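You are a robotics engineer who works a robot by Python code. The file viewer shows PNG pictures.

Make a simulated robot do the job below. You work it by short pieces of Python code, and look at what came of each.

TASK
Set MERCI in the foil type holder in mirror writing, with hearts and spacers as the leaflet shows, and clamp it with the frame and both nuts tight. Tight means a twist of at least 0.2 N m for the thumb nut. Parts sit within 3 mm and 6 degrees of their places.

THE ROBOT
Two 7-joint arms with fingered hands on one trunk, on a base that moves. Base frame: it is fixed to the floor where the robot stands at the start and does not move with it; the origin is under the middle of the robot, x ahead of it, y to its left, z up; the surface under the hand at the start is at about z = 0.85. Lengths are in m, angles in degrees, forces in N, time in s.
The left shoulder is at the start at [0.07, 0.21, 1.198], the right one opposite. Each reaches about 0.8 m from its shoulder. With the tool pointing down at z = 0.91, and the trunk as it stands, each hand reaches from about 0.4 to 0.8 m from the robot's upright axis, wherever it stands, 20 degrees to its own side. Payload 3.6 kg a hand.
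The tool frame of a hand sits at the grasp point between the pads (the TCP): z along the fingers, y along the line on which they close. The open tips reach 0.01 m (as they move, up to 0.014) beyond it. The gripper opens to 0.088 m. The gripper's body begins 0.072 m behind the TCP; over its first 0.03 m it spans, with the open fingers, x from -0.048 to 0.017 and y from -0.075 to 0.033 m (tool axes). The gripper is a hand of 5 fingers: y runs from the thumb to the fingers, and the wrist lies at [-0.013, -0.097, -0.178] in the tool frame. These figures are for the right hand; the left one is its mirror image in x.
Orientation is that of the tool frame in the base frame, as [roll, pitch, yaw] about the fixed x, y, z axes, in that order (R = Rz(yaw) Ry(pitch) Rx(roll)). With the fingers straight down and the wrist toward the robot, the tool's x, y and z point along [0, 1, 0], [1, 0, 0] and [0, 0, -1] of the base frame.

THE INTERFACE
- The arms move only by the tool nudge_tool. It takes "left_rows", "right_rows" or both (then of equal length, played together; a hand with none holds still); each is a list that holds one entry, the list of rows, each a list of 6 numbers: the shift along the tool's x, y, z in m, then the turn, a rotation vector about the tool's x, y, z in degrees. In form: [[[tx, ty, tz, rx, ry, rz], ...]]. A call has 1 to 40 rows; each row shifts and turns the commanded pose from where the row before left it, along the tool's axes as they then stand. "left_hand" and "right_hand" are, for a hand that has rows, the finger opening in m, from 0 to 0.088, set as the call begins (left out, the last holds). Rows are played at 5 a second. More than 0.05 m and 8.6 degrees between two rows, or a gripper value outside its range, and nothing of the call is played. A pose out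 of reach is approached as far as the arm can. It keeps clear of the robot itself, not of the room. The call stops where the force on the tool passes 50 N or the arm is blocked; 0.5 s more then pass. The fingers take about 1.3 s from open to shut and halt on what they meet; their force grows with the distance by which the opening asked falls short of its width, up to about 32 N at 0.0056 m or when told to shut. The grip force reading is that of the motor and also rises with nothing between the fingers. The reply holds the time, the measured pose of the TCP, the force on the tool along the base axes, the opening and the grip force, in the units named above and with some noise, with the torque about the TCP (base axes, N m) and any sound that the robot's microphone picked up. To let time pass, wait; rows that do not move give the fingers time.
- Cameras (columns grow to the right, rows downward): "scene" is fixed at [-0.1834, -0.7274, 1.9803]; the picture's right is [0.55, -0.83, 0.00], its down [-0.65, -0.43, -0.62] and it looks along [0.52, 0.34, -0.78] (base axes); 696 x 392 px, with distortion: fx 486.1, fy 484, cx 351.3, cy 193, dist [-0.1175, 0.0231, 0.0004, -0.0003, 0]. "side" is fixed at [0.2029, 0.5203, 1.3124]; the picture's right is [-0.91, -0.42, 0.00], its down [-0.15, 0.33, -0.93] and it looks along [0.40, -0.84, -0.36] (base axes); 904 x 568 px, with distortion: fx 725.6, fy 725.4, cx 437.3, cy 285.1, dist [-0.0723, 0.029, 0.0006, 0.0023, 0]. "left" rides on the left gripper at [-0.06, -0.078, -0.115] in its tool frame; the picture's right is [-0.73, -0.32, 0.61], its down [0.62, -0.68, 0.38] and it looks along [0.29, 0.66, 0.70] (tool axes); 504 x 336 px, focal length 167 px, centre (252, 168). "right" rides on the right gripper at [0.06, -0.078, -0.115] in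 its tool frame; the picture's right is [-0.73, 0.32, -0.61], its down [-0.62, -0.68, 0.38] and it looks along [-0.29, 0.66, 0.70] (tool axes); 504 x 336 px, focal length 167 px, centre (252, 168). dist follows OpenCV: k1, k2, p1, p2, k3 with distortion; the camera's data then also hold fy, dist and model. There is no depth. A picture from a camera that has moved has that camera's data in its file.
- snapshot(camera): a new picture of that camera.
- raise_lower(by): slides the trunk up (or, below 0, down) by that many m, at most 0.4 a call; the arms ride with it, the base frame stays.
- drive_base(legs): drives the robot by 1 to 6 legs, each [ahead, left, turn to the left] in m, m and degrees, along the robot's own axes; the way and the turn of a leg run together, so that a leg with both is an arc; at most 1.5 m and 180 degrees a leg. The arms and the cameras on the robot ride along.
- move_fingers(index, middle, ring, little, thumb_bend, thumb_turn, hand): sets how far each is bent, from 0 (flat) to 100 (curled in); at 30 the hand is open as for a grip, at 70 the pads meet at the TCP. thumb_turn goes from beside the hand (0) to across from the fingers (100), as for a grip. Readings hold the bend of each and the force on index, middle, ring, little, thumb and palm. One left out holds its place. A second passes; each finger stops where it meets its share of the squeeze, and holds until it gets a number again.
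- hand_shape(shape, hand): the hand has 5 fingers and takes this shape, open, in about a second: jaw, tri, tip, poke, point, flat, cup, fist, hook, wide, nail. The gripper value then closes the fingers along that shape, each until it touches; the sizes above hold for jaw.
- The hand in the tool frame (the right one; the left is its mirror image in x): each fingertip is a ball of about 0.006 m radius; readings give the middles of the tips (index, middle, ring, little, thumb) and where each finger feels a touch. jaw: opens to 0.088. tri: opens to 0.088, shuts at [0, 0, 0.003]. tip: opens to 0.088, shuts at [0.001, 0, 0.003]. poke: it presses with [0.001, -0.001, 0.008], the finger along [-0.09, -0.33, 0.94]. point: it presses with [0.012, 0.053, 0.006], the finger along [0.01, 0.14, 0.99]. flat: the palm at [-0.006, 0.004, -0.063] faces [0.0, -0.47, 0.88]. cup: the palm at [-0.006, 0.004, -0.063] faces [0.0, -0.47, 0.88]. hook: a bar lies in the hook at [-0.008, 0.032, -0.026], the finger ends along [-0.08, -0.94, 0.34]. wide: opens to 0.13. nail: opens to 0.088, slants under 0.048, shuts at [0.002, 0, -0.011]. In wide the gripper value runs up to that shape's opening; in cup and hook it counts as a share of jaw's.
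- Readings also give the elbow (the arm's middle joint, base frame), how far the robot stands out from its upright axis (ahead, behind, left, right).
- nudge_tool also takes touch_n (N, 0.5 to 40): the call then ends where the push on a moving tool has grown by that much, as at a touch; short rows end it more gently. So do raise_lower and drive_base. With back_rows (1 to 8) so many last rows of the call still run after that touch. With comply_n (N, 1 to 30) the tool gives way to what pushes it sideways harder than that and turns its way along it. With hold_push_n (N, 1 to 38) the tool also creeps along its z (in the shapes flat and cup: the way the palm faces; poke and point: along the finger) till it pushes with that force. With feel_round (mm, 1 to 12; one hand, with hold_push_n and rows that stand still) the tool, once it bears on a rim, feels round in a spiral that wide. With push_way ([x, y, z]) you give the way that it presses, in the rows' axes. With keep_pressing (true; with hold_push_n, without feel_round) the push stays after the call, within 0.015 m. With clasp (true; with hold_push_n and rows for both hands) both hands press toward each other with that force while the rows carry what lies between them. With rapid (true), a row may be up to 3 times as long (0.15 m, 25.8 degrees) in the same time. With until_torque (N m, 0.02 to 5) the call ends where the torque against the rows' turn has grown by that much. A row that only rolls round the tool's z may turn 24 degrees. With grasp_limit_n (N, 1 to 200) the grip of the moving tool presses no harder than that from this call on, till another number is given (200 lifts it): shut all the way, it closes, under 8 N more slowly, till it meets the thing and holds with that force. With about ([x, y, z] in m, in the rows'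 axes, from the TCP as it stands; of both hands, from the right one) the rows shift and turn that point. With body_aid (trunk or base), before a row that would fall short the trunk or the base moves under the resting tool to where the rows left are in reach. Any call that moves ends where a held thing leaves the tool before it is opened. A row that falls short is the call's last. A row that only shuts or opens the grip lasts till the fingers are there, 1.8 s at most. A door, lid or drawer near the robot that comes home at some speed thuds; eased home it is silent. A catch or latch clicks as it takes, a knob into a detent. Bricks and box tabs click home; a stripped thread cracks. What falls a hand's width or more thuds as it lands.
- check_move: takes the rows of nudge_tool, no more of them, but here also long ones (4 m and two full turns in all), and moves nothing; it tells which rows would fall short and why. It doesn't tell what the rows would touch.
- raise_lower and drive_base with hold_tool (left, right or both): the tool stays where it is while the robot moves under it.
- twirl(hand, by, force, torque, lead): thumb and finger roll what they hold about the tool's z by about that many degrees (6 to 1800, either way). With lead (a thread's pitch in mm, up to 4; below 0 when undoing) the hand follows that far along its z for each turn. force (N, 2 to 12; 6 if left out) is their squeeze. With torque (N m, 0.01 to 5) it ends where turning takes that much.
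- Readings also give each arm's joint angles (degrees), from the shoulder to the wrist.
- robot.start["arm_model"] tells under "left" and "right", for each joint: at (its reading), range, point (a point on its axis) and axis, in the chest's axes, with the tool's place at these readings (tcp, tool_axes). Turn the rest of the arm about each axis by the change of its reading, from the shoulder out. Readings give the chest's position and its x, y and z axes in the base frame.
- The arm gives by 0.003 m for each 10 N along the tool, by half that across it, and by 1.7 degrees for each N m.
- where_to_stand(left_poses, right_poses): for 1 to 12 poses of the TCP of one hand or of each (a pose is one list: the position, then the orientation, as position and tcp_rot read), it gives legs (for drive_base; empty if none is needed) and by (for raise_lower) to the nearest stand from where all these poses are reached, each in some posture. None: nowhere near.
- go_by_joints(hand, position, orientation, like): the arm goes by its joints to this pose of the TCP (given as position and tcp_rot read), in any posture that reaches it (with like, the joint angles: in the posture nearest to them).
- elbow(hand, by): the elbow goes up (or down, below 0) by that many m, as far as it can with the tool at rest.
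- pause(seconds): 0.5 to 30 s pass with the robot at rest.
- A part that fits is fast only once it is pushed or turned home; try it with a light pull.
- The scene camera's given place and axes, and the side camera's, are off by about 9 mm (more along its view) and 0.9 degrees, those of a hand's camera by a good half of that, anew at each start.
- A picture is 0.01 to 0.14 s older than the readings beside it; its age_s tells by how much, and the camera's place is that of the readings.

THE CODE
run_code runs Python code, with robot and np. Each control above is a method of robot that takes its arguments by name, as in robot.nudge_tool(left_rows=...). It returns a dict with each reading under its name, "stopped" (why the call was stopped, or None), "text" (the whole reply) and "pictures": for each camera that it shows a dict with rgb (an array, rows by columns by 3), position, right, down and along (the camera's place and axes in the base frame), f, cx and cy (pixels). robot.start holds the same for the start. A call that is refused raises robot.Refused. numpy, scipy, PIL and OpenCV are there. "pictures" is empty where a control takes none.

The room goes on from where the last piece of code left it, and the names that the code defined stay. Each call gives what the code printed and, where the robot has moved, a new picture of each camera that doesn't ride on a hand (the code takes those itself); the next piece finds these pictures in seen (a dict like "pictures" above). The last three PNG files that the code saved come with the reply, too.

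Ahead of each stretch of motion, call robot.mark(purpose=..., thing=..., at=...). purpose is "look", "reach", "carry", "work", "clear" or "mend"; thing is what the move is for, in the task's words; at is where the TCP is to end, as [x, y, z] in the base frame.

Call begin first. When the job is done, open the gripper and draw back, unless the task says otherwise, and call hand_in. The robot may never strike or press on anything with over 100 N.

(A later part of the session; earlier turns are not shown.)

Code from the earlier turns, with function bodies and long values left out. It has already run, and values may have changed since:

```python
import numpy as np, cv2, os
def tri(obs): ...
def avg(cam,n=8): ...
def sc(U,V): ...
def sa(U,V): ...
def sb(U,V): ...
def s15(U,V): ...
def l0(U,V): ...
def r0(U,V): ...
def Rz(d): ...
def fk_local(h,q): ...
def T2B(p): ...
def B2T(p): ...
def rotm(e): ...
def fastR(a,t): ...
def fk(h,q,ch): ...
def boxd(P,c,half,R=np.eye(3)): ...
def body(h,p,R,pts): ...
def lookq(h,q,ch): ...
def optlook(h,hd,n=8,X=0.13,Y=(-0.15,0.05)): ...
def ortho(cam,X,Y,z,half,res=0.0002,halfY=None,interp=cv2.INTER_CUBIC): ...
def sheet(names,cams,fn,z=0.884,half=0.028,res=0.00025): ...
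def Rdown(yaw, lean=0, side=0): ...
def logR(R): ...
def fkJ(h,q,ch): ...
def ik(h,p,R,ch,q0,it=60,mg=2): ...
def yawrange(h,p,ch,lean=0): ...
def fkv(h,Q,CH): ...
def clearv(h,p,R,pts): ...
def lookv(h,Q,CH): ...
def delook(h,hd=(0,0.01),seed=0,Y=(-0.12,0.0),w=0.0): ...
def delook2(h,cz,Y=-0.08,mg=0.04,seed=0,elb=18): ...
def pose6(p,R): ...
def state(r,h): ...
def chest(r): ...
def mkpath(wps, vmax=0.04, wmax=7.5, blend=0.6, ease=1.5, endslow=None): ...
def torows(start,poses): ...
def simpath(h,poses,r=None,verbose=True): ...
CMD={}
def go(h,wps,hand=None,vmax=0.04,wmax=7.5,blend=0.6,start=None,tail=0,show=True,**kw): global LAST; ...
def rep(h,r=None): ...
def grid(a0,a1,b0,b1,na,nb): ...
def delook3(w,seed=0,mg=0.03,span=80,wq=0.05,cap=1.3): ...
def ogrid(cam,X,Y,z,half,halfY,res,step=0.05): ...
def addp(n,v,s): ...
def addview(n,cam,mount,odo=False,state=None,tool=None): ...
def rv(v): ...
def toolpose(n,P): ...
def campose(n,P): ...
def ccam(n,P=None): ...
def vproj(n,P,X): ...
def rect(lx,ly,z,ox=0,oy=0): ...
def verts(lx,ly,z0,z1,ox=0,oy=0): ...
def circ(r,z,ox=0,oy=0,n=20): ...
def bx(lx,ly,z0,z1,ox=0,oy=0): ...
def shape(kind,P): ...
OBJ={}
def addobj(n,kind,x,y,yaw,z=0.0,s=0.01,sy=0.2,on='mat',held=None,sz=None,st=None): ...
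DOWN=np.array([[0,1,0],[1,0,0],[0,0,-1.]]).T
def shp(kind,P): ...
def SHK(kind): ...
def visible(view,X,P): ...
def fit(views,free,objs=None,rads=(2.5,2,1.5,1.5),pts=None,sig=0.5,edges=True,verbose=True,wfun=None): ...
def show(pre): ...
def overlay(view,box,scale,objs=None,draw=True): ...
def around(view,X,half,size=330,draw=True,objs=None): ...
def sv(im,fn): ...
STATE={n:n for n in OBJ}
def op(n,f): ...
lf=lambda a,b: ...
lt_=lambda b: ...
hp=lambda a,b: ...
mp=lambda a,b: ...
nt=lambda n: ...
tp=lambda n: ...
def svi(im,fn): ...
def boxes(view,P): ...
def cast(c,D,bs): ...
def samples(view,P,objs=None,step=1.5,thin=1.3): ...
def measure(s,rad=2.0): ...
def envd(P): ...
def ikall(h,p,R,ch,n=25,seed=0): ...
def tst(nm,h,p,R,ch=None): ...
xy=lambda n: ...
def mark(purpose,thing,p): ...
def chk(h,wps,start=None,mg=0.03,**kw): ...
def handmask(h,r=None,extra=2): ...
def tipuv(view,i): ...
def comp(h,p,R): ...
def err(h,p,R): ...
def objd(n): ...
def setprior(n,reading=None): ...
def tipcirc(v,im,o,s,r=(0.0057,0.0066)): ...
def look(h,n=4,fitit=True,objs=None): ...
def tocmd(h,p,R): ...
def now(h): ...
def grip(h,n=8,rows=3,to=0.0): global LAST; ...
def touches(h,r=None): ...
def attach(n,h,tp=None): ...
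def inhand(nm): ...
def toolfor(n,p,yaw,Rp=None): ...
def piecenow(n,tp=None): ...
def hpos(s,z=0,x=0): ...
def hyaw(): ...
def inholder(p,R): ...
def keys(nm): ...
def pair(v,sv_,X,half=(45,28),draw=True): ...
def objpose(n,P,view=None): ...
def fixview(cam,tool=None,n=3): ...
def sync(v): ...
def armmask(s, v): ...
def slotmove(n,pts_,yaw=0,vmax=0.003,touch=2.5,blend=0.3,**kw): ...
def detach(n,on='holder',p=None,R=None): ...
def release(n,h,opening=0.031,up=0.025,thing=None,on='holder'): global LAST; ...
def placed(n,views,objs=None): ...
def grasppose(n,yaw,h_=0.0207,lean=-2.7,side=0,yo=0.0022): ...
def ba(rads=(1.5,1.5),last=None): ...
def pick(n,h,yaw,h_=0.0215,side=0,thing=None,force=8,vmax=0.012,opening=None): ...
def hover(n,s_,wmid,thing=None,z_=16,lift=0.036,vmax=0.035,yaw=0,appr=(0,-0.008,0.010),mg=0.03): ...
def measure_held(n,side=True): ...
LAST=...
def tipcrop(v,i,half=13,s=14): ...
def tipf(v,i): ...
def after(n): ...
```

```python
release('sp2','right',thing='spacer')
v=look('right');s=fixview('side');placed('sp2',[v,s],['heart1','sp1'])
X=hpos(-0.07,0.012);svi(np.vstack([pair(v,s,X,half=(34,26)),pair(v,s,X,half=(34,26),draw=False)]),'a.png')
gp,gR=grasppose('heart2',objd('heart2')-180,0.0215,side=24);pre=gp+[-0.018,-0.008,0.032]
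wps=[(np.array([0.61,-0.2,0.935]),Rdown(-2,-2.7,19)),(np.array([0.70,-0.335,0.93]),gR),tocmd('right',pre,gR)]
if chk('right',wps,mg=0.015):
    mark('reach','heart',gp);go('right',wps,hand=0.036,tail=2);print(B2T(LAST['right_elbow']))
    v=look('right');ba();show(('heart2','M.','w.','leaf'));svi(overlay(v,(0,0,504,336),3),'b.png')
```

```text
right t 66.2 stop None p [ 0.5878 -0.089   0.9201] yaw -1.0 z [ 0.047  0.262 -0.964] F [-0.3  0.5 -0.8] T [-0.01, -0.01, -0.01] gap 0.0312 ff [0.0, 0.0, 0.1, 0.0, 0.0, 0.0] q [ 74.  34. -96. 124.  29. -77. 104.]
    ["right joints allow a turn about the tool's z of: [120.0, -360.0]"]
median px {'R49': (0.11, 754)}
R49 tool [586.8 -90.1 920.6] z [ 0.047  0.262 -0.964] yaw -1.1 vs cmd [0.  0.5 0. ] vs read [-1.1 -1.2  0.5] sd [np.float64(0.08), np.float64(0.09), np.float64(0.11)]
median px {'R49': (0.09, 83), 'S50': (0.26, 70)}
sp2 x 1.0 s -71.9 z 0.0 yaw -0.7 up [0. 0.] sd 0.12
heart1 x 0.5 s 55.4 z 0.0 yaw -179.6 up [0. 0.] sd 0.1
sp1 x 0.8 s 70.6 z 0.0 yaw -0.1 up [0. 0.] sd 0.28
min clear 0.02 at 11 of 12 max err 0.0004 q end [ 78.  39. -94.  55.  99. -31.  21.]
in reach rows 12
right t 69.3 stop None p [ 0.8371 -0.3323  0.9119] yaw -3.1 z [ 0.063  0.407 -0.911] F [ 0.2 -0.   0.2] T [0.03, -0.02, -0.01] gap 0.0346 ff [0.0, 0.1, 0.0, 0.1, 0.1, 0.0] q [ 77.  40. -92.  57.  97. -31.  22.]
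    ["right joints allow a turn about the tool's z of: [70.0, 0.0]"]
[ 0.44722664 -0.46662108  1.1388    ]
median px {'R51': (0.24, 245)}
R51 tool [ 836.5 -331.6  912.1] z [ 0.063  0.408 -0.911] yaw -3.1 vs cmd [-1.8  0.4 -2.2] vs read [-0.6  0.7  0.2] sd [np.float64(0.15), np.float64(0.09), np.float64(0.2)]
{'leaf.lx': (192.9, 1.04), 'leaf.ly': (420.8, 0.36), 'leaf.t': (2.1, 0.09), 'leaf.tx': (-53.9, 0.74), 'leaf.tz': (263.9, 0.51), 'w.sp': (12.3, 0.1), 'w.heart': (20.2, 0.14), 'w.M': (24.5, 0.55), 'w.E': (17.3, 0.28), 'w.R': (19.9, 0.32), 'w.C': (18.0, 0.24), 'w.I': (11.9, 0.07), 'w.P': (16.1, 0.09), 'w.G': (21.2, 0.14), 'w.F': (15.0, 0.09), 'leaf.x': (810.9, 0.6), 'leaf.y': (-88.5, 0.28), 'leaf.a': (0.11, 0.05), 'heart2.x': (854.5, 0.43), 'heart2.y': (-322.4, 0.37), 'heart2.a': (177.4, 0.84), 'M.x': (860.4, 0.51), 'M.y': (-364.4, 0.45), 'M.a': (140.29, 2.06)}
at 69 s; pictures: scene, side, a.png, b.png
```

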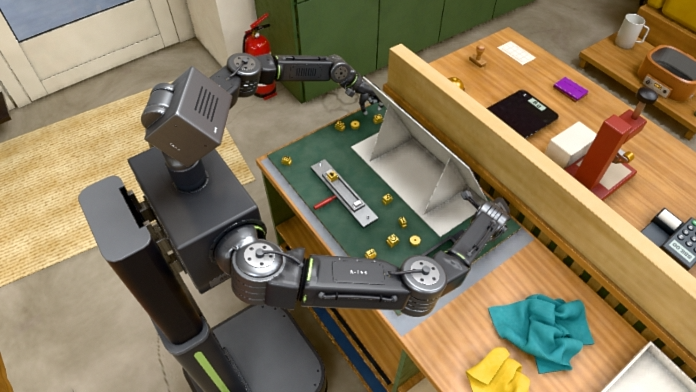

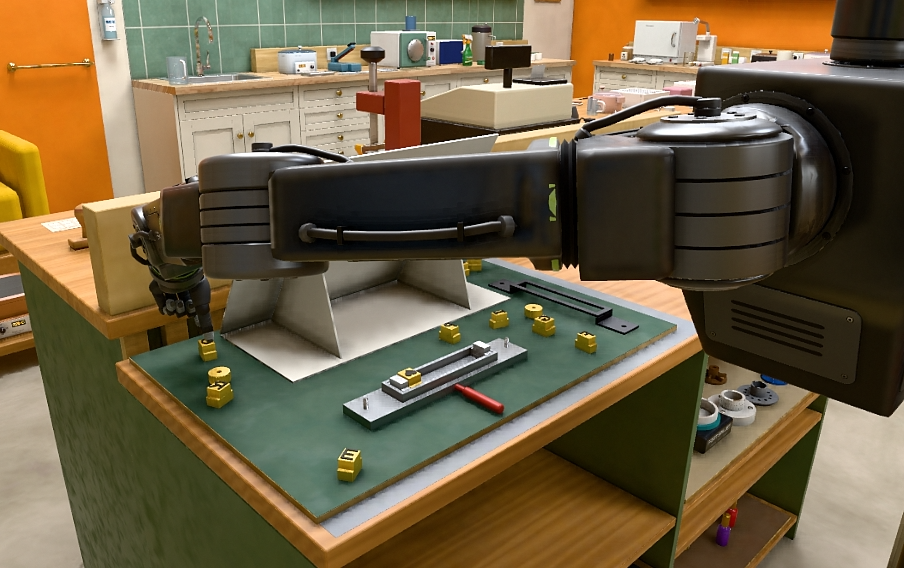

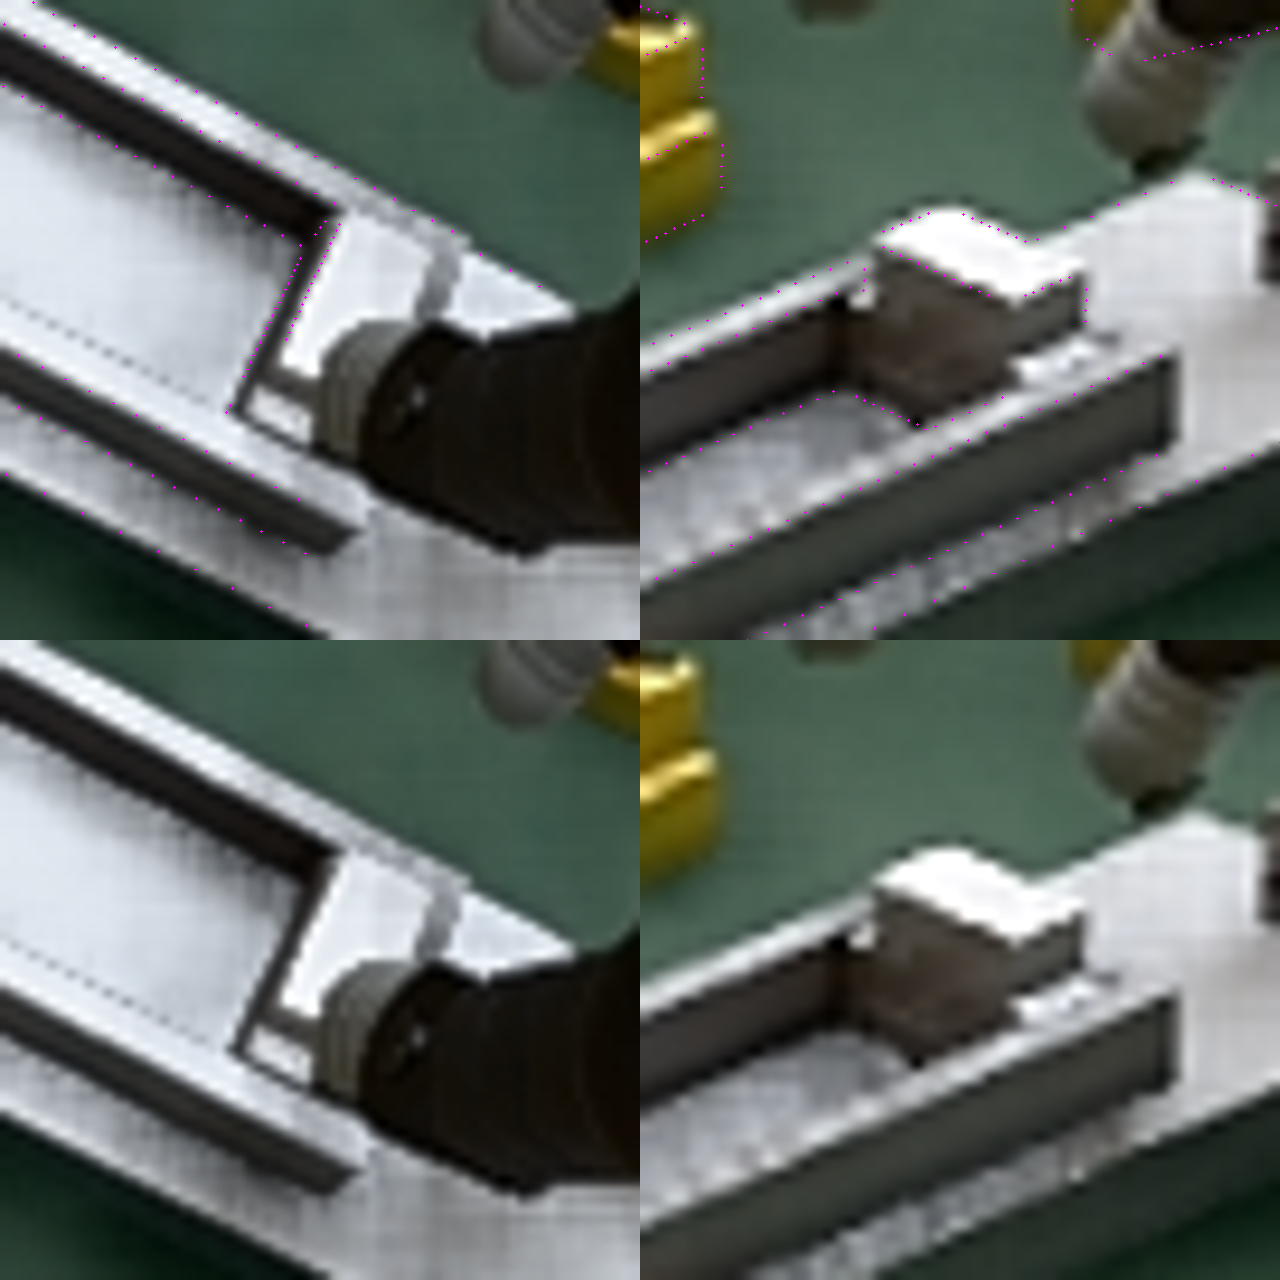

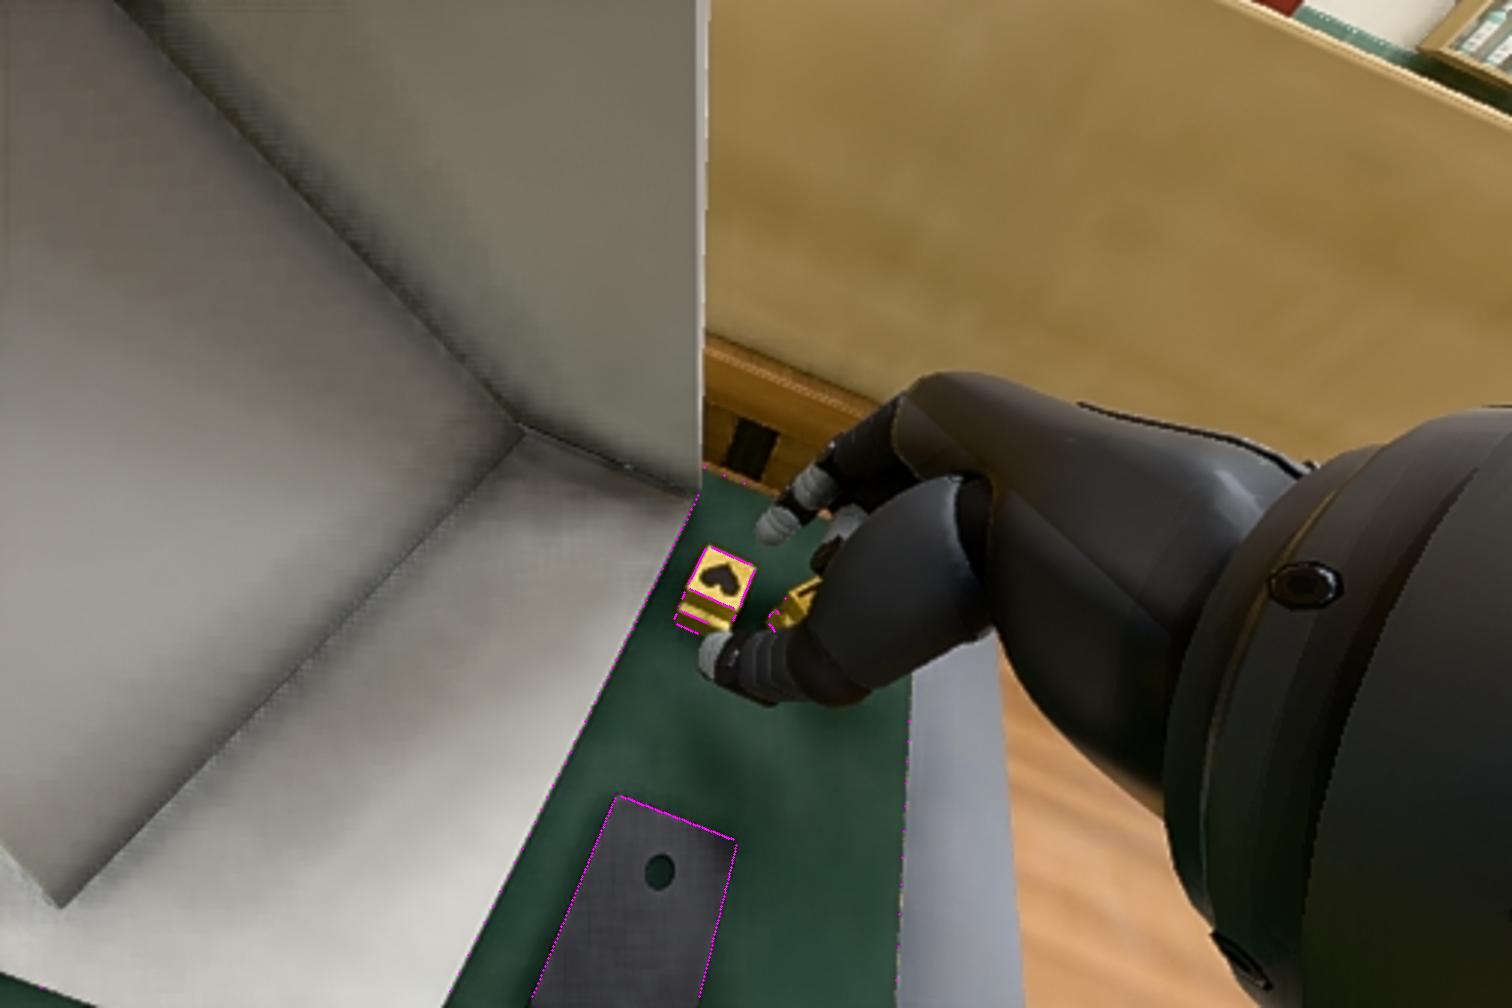

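```python
def pickclose(n,h,yaw,tol=0.0014,**kw):
    v,e=pick(n,h,yaw,**kw);o=[199,165] if h=='right' else [225,165]
    a=tipcirc(v,overlay(v,(o[0],165,o[0]+80,245),8),o,8)
    if np.abs(e).max()<tol:
        grip(h,8);nm=attach(n,h);show(nm)
        v=look(h);svi(np.hstack([a,tipcirc(v,overlay(v,(o[0],165,o[0]+80,245),8),o,8)]),'g.png');return True
    svi(a,'g.png');return False
ok=pickclose('heart2','right',objd('heart2')-180,h_=0.0213,side=24,thing='heart')
```

```text
right t 71.3 stop None p [ 0.8597 -0.3221  0.8823] yaw -3.5 z [ 0.058  0.401 -0.914] F [-0.1 -0.5  0.8] T [-0.03, -0.03, -0.02] gap 0.0346 ff [0.0, 0.1, 0.0, 0.1, 0.0, 0.1] q [ 73.  31. -87.  43. 101. -32.  12.]
    ["right joints allow a turn about the tool's z of: [50.0, 0.0]"]
median px {'R52': (0.09, 126)}
R52 tool [ 858.3 -321.7  882.6] z [ 0.059  0.401 -0.914] yaw -3.6 vs cmd [ 0.3  2.3 -1.7] vs read [-1.5  0.4  0.3] sd [np.float64(0.06), np.float64(0.08), np.float64(0.17)]
   grasp error mm (tool axes) [2.3 1.7 0.4]
at 71 s; pictures: scene, side, g.png
```

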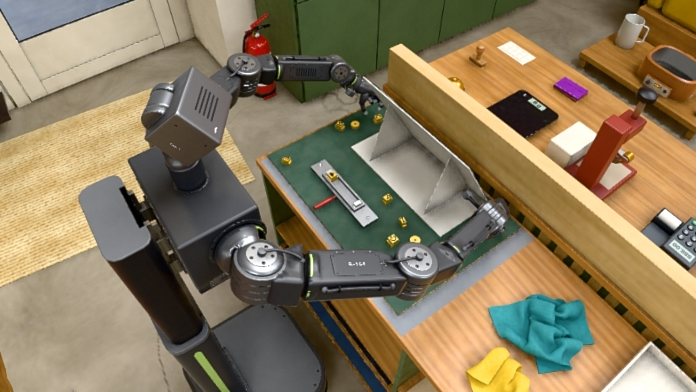

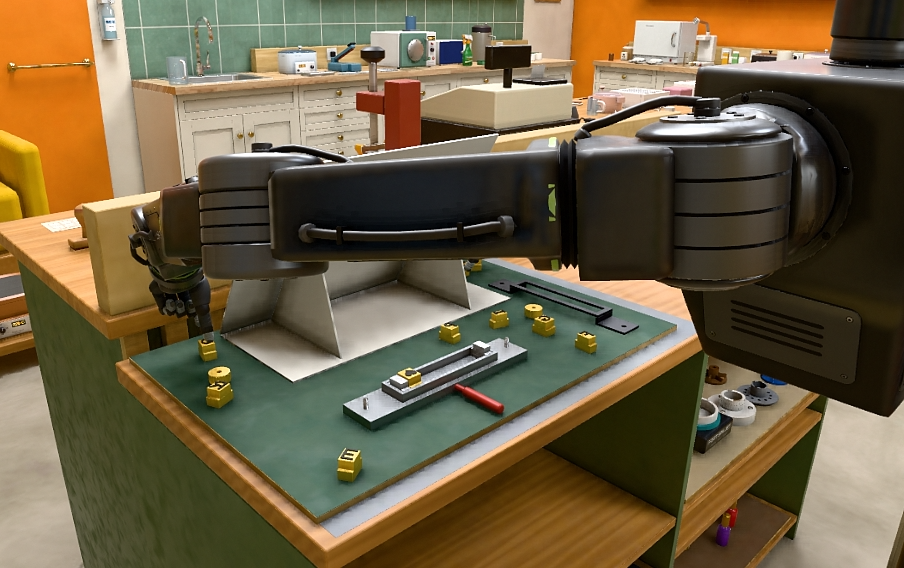

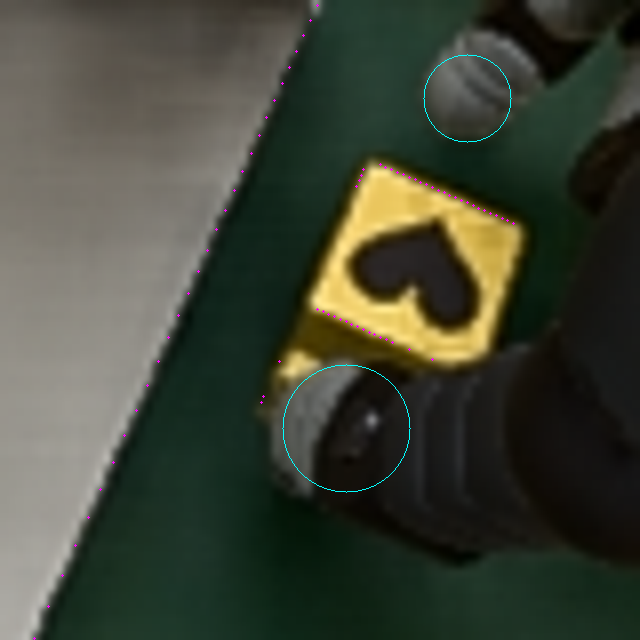

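```python
YO={'left':0.0019,'right':0.0005}
def finish_pick(n,h,yaw,h_=0.0213,side=0):
    gp,gR=grasppose(n,yaw,h_,side=side,yo=YO[h])
    go(h,[tocmd(h,gp,gR)],vmax=0.003,wmax=2,blend=0.3,hand=0.031)
    v=look(h);e=now(h)[0]-gp;print('   grasp error mm (tool axes)',(gR.T@e*1000).round(1))
    if np.abs(e).max()<0.0018:
        grip(h,8);nm=attach(n,h);show(nm);v=look(h);o=[199,165] if h=='right' else [225,165]
        svi(tipcirc(v,overlay(v,(o[0],165,o[0]+80,245),8),o,8),'g.png');return True
    return False
if finish_pick('heart2','right',objd('heart2')-180,side=24):
    p0,R0_=now('right');h='right';n='heart2'
    tgt=toolfor(n,hpos(-0.0515,0.016),hyaw()+180)
    wps=[tocmd(h,p0+[-0.003,-0.002,0.022],R0_),tocmd(h,p0+[-0.04,-0.008,0.036],R0_),tocmd(h,np.array([0.70,-0.325,0.928]),R0_),tocmd(h,np.array([0.605,-0.17,0.93]),tgt[1]),tocmd(h,tgt[0]+[0,-0.004,0.014],tgt[1]),tocmd(h,*tgt)]
    if chk(h,wps,vmax=0.035,blend=0.5,mg=0.015):
        mark('carry','heart',tgt[0]);go(h,wps,vmax=0.035,blend=0.5,tail=3);print(touches(h));vs=measure_held(n)
```

```text
right t 72.4 stop None p [ 0.8559 -0.3257  0.8814] yaw -4.2 z [ 0.066  0.406 -0.911] F [-0.1 -0.   1.1] T [-0.03, 0.0, -0.02] gap 0.0305 ff [0.0, 0.1, 0.0, 0.0, 0.1, 0.0] q [ 73.  33. -88.  45. 100. -31.  15.]
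    ["right joints allow a turn about the tool's z of: [60.0, 0.0]"]
median px {'R53': (0.11, 155)}
R53 tool [ 854.5 -324.7  883.2] z [ 0.067  0.407 -0.911] yaw -4.2 vs cmd [-0.   1.3 -0.4] vs read [-1.4  1.   1.8] sd [np.float64(0.07), np.float64(0.07), np.float64(0.18)]
   grasp error mm (tool axes) [-0.3 -0.2 -1.6]
right t 74.2 stop None p [ 0.8555 -0.326   0.8811] yaw -4.1 z [ 0.066  0.407 -0.911] F [-0.3 -0.1  0. ] T [0.02, 0.0, 0.0] gap 0.0152 ff [8.0, 0.0, 0.1, 0.0, 7.7, 0.0] q [ 73.  33. -88.  46. 100. -31.  15.]
    ["right joints allow a turn about the tool's z of: [60.0, 0.0]"]
   tips [0.0002, 0.0128, 0.0043] [-0.0005, -0.0162, 0.002] grip 8.3 mean [0.46, -0.01, -0.07]
   touch mid in piece frame mm [ 1.4  0.4 19.3] span 22.0
{'heart2_h54.x': (-2.5, 0.0), 'heart2_h54.y': (-7.0, 0.0), 'heart2_h54.a': (-179.53, 0.0), 'heart2_h54.z': (-21.3, 0.0), 'heart2_h54.rx': (24.21, 0.0), 'heart2_h54.ry': (-2.73, 0.0)}
median px {'R55': (0.1, 108)}
R55 tool [ 854.  -325.1  882.7] z [ 0.067  0.407 -0.911] yaw -4.1 vs cmd [-0.5  1.  -0.9] vs read [-1.5  0.8  1.6] sd [np.float64(0.07), np.float64(0.09), np.float64(0.24)]
min clear 0.017 at 0 of 15 max err 0.0002 q end [ 69.  35. -95. 123.  23. -68. 109.]
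in reach rows 15
right t 78.0 stop None p [ 0.5849 -0.073   0.9136] yaw -1.1 z [ 0.048  0.414 -0.909] F [0.7 0.9 2.5] T [-0.04, -0.02, 0.03] gap 0.0146 ff [9.0, 0.1, 0.1, 0.0, 8.3, 0.0] q [ 70.  35. -95. 124.  23. -68. 110.]
    ["right joints allow a turn about the tool's z of: [70.0, -360.0]"]
[array([-0.0003,  0.0098,  0.0042]), None, None, None, array([ 0.0001, -0.0106,  0.0028])]
median px {'R56': (0.11, 598)}
R56 tool [584.9 -72.3 913.1] z [ 0.049  0.413 -0.909] yaw -1.2 vs cmd [-3.2 -0.2  1. ] vs read [-0.1  0.8 -0.5] sd [np.float64(0.15), np.float64(0.16), np.float64(0.24)]
before x -2.7 s -52.6 z 17.9 yaw -179.8 up [-0.1 -0.2]
median px {'R56': (0.34, 20), 'S57': (0.44, 36)}
{'heart2_h54.x': (-2.4, 0.42), 'heart2_h54.y': (-7.4, 0.48), 'heart2_h54.a': (-177.47, 1.11), 'heart2_h54.z': (-20.2, 0.23), 'heart2_h54.rx': (26.55, 1.27), 'heart2_h54.ry': (-2.51, 0.86)}
after  x -2.6 s -53.5 z 18.8 yaw -178.1 up [-1.2  2.2]
at 78 s; pictures: scene, side, g.png, a.png
```

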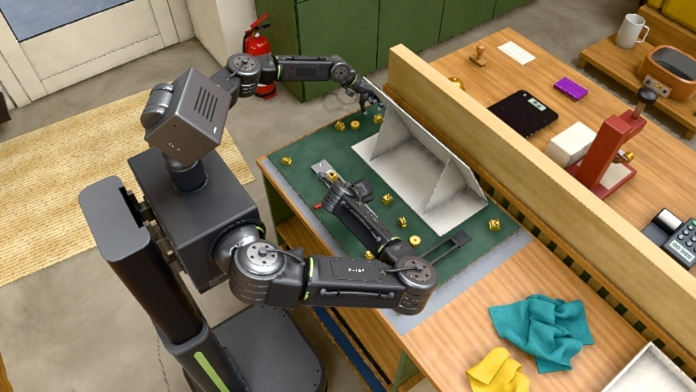

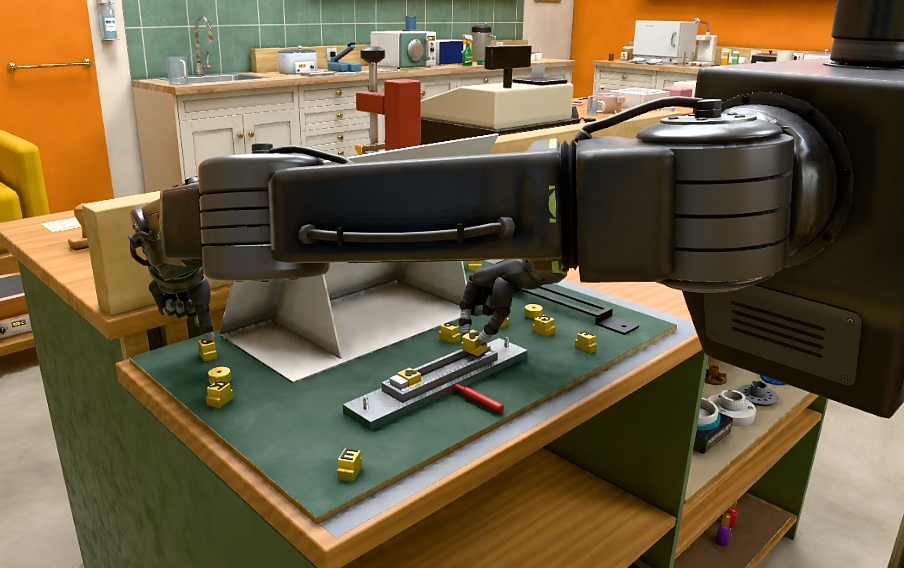

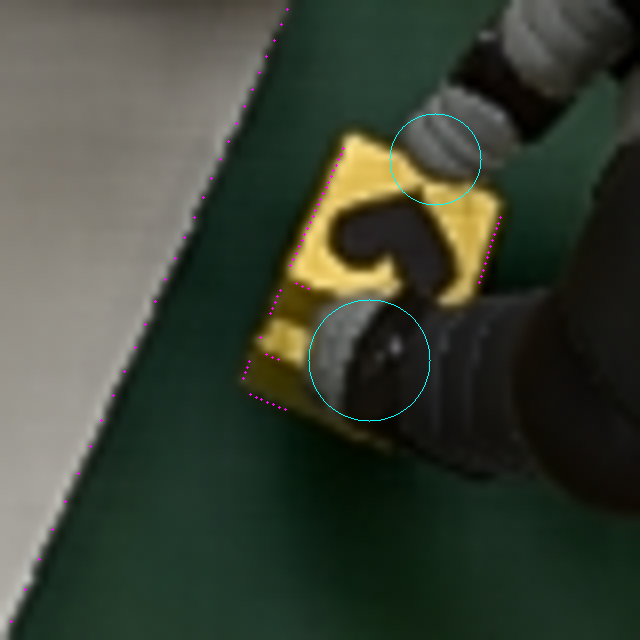

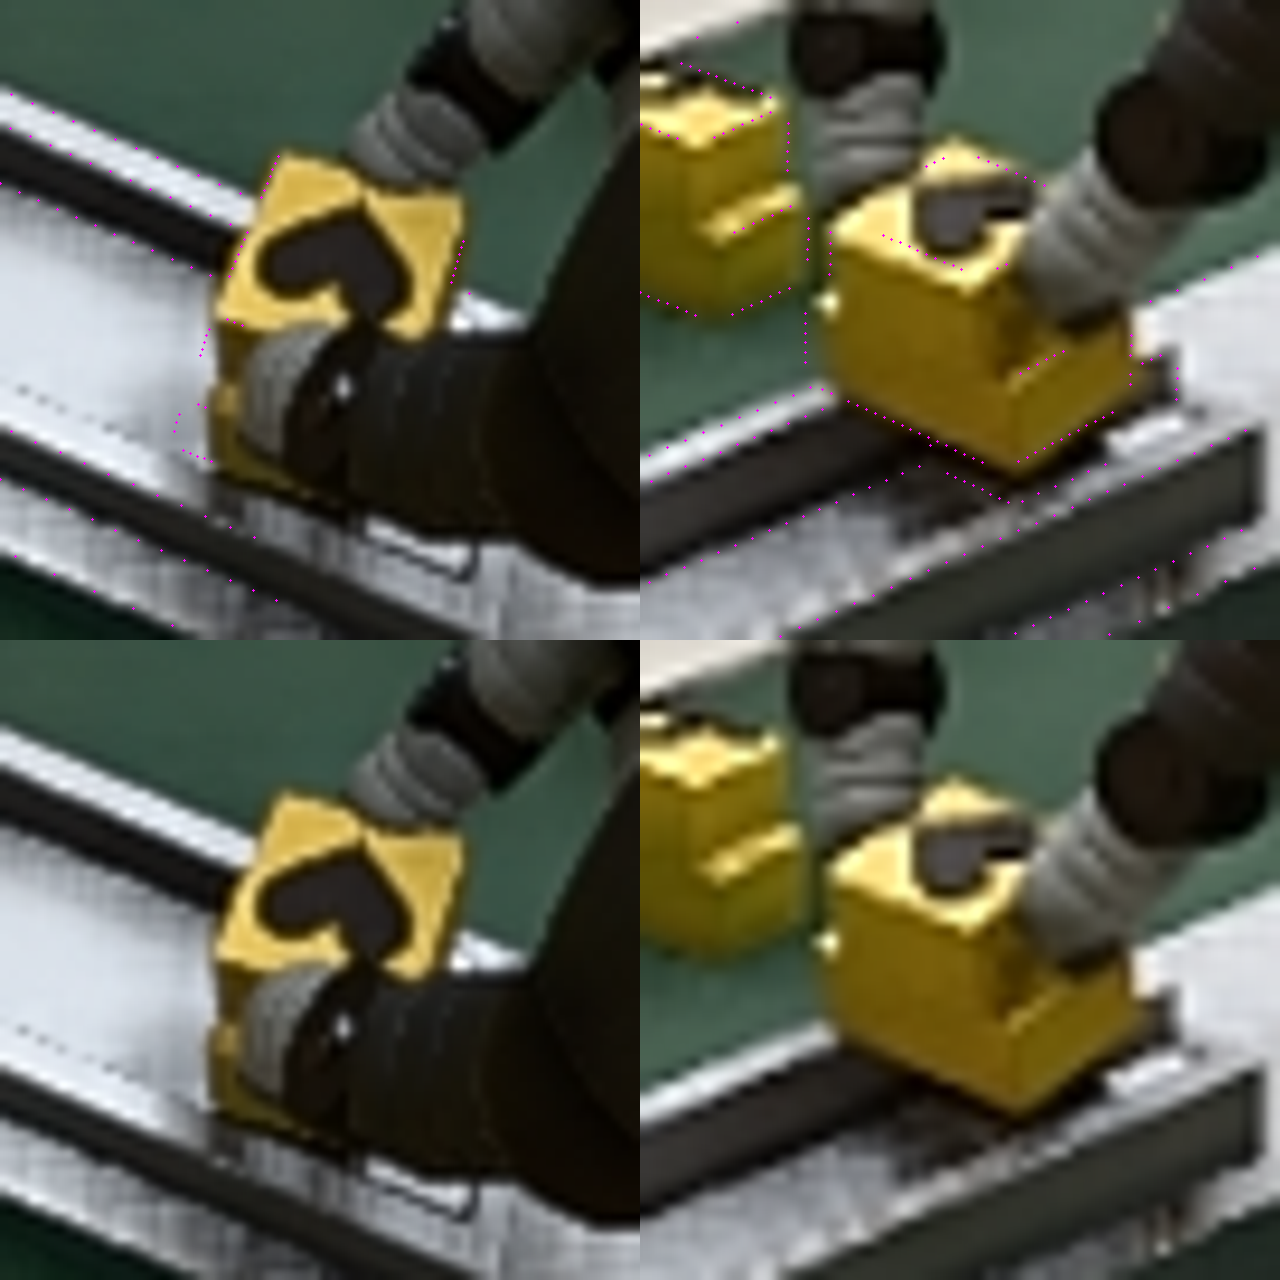

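```python
def refit_held(n,views,droll=0,dyaw=0,rads=(2.5,2,1.5,1.5),base=None,wide=0.15):
    nm=STATE[n];h=OBJ[nm]['held'];pl,Rl=base or inhand(nm)
    t=touches(h);c=DOWN@((t[0]+t[4])/2)
    Q=Rz(dyaw)@fastR((1,0,0),np.radians(droll));pl=c+Q@(pl-c);Rl=Q@Rl
    a=np.arctan2(Rl[1,0],Rl[0,0]);r=logR(fastR((0,0,1),-a)@Rl)
    for k,val,sg in [('x',pl[0],0.001),('y',pl[1],0.003),('z',pl[2],0.0015),('a',a,0.06),('rx',r[0],wide),('ry',r[1],0.04)]: addp(nm+'.'+k,val,sg)
    fit(views,keys(nm),objs=[nm],rads=rads);show(nm);print('   ',inholder(*piecenow(n)))
nm=STATE['heart2'];v,s=vs
B0=(np.array([-0.0016,-0.007,-0.0213]),Rz(-179.53)@rv(np.radians([24.21,-2.73,0])))
for dr in(-5,-10,-15): refit_held('heart2',[v,s],dr,base=B0)
refit_held('heart2',[v,s],-10,base=B0)
X=piecenow('heart2')[0]+[0,0,0.008];svi(pair(v,s,X,half=(30,22)),'a.png');print(LAST['right_mean force'])
```

```text
median px {'R56': (0.16, 17), 'S57': (0.26, 41)}
{'heart2_h54.x': (-1.2, 0.4), 'heart2_h54.y': (-10.8, 0.31), 'heart2_h54.a': (182.25, 1.09), 'heart2_h54.z': (-19.0, 0.24), 'heart2_h54.rx': (36.98, 1.0), 'heart2_h54.ry': (-2.98, 1.11)}
    x -1.5 s -57.0 z 18.5 yaw -178.5 up [-0.9 12.5]
median px {'R56': (0.18, 17), 'S57': (0.24, 40)}
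{'heart2_h54.x': (-1.4, 0.41), 'heart2_h54.y': (-10.9, 0.31), 'heart2_h54.a': (182.08, 1.09), 'heart2_h54.z': (-18.9, 0.24), 'heart2_h54.rx': (37.35, 1.01), 'heart2_h54.ry': (-3.12, 1.12)}
    x -1.7 s -57.1 z 18.6 yaw -178.7 up [-0.7 12.9]
median px {'R56': (0.17, 17), 'S57': (0.27, 40)}
{'heart2_h54.x': (-1.4, 0.41), 'heart2_h54.y': (-10.9, 0.31), 'heart2_h54.a': (182.0, 1.09), 'heart2_h54.z': (-18.8, 0.24), 'heart2_h54.rx': (37.65, 1.02), 'heart2_h54.ry': (-3.13, 1.13)}
    x -1.7 s -57.2 z 18.6 yaw -178.7 up [-0.6 13.2]
median px {'R56': (0.18, 17), 'S57': (0.24, 40)}
{'heart2_h54.x': (-1.4, 0.41), 'heart2_h54.y': (-10.9, 0.31), 'heart2_h54.a': (182.08, 1.09), 'heart2_h54.z': (-18.9, 0.24), 'heart2_h54.rx': (37.35, 1.01), 'heart2_h54.ry': (-3.12, 1.12)}
    x -1.7 s -57.1 z 18.6 yaw -178.7 up [-0.7 12.9]
[0.59, 0.3, 1.37]
at 78 s; pictures: a.png
```

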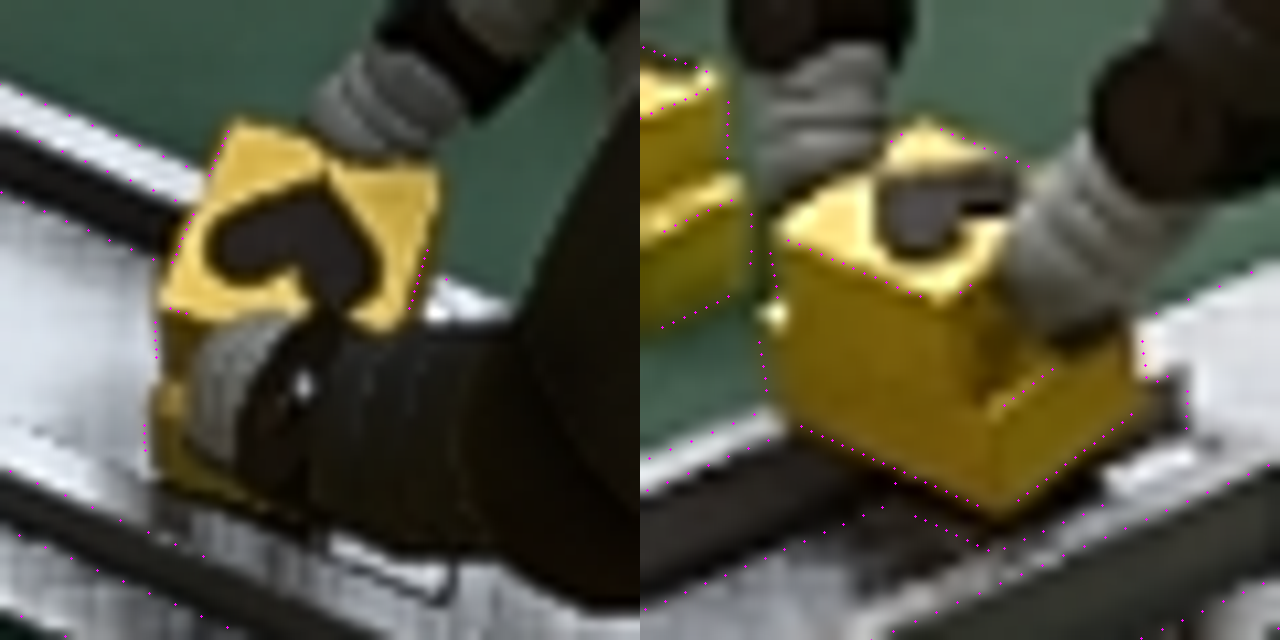

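```python
n='heart2';h='right'
tgt=toolfor(n,hpos(-0.0495,0.0165,-0.0006),hyaw()+180);p0,R0_=now(h)
wps=[tocmd(h,p0+[0,0.003,0.003],R0_),tocmd(h,*tgt)]
if chk(h,wps,vmax=0.004,wmax=5,blend=0.4):
    mark('mend','heart',tgt[0]);go(h,wps,vmax=0.004,wmax=5,blend=0.4,tail=2);print(touches(h),LAST['right_mean force'])
    v=look(h);s=fixview('side',{h:v});armmask(s,v);print(inholder(*piecenow(n)))
    refit_held(n,[v,s],0)
    X=piecenow(n)[0]+[0,0,0.008];svi(np.vstack([pair(v,s,X,half=(34,26)),pair(v,s,X,half=(34,26),draw=False)]),'a.png')
```

```text
min clear 0.135 at 4 of 5 max err 0.0003 q end [ 63.  40. -93. 123.  16. -56. 117.]
in reach rows 5
right t 80.2 stop None p [ 0.5883 -0.0717  0.9094] yaw -2.9 z [ 0.058  0.597 -0.8  ] F [ 0.5  0.4 -1.5] T [-0.02, -0.02, 0.0] gap 0.0147 ff [8.2, 0.1, 0.1, 0.1, 8.1, 0.1] q [ 63.  40. -93. 123.  15. -56. 117.]
    ["right joints allow a turn about the tool's z of: [80.0, -350.0]"]
[array([-0.0002,  0.0089,  0.0037]), None, None, None, array([-0.0001, -0.0122,  0.002 ])] [-0.18, 0.08, -0.94]
median px {'R58': (0.15, 629)}
R58 tool [588.2 -70.4 910.3] z [ 0.055  0.597 -0.8  ] yaw -2.9 vs cmd [-1.2 -1.   0.3] vs read [-0.1  1.4  0.9] sd [np.float64(0.1), np.float64(0.17), np.float64(0.16)]
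x 1.5 s -50.5 z 15.8 yaw -179.9 up [-0.1  0.7]
median px {'R58': (0.13, 21), 'S59': (0.27, 30)}
{'heart2_h54.x': (-1.4, 0.34), 'heart2_h54.y': (-9.5, 0.32), 'heart2_h54.a': (-178.25, 0.98), 'heart2_h54.z': (-21.1, 0.28), 'heart2_h54.rx': (31.16, 1.13), 'heart2_h54.ry': (-3.34, 0.99)}
    x 1.6 s -48.1 z 14.8 yaw -179.9 up [ 0.2 -5.5]
at 80 s; pictures: scene, side, a.png
```

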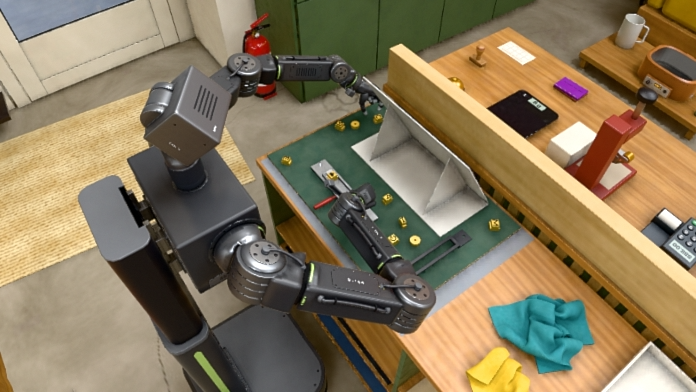

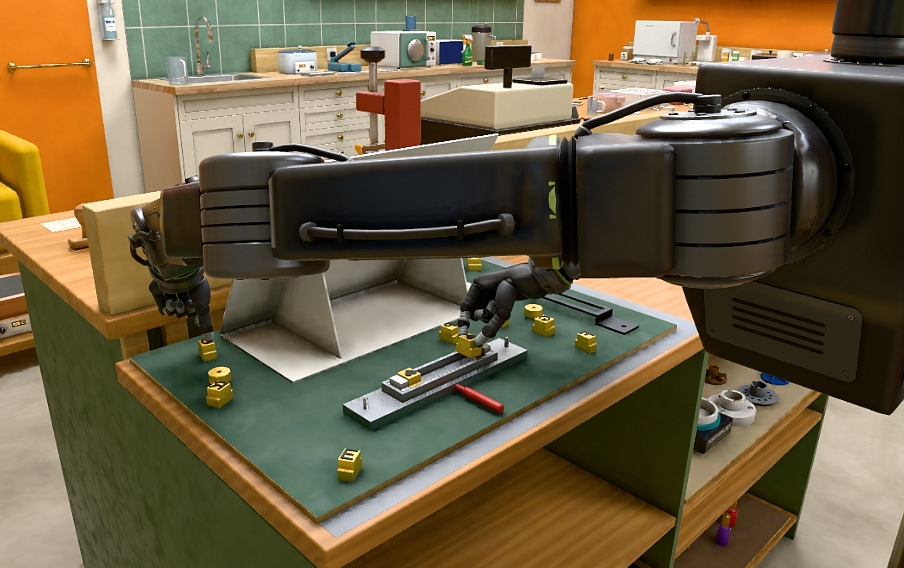

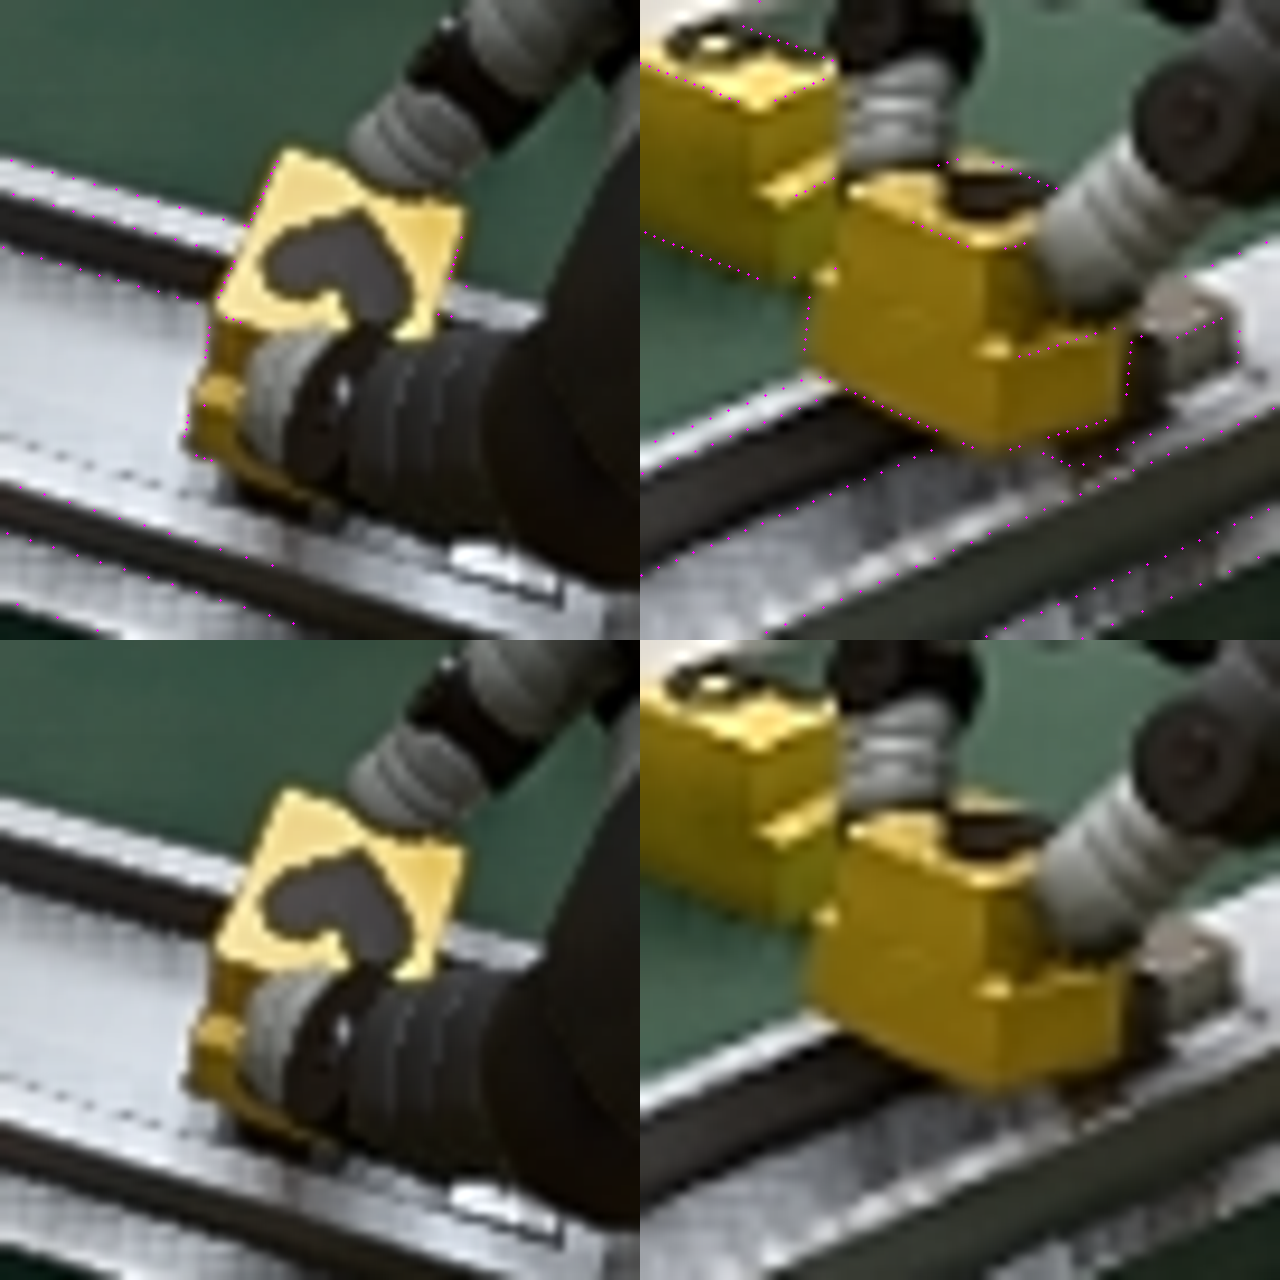

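```python
mark('carry','heart',toolfor('heart2',hpos(-0.0557),hyaw()+180)[0])
r=slotmove('heart2',[(0.2,-50,14.3),(0.2,-50.5,8),(0.2,-52,4.5),(0.2,-56.2,3.5),(0.2,-56.2,1)],yaw=180,vmax=0.0025,touch=3.5)
vs=after('heart2')
```

```text
right t 82.8 stop None p [ 0.5869 -0.0763  0.8962] yaw -2.7 z [ 0.057  0.524 -0.85 ] F [-0.1  1.  -1.2] T [0.0, 0.0, 0.02] gap 0.0142 ff [7.8, 0.0, 0.0, 0.0, 7.7, 0.0] q [ 65.  39. -96. 123.  16. -60. 115.]
    ["right joints allow a turn about the tool's z of: [80.0, -350.0]"]
   touch [array([-0.0004,  0.0086,  0.0041]), None, None, None, array([-0.0006, -0.0121,  0.003 ])]
median px {'R60': (0.11, 634)}
R60 tool [587.  -74.8 897. ] z [ 0.058  0.524 -0.85 ] yaw -2.7 vs cmd [-0.8  0.5  0.4] vs read [0.1 1.6 0.8] sd [np.float64(0.11), np.float64(0.17), np.float64(0.17)]
x 0.6 s -54.5 z 1.1 yaw -180.0 up [ 0.  -0.5]
at 83 s; pictures: scene, side, a.png
```

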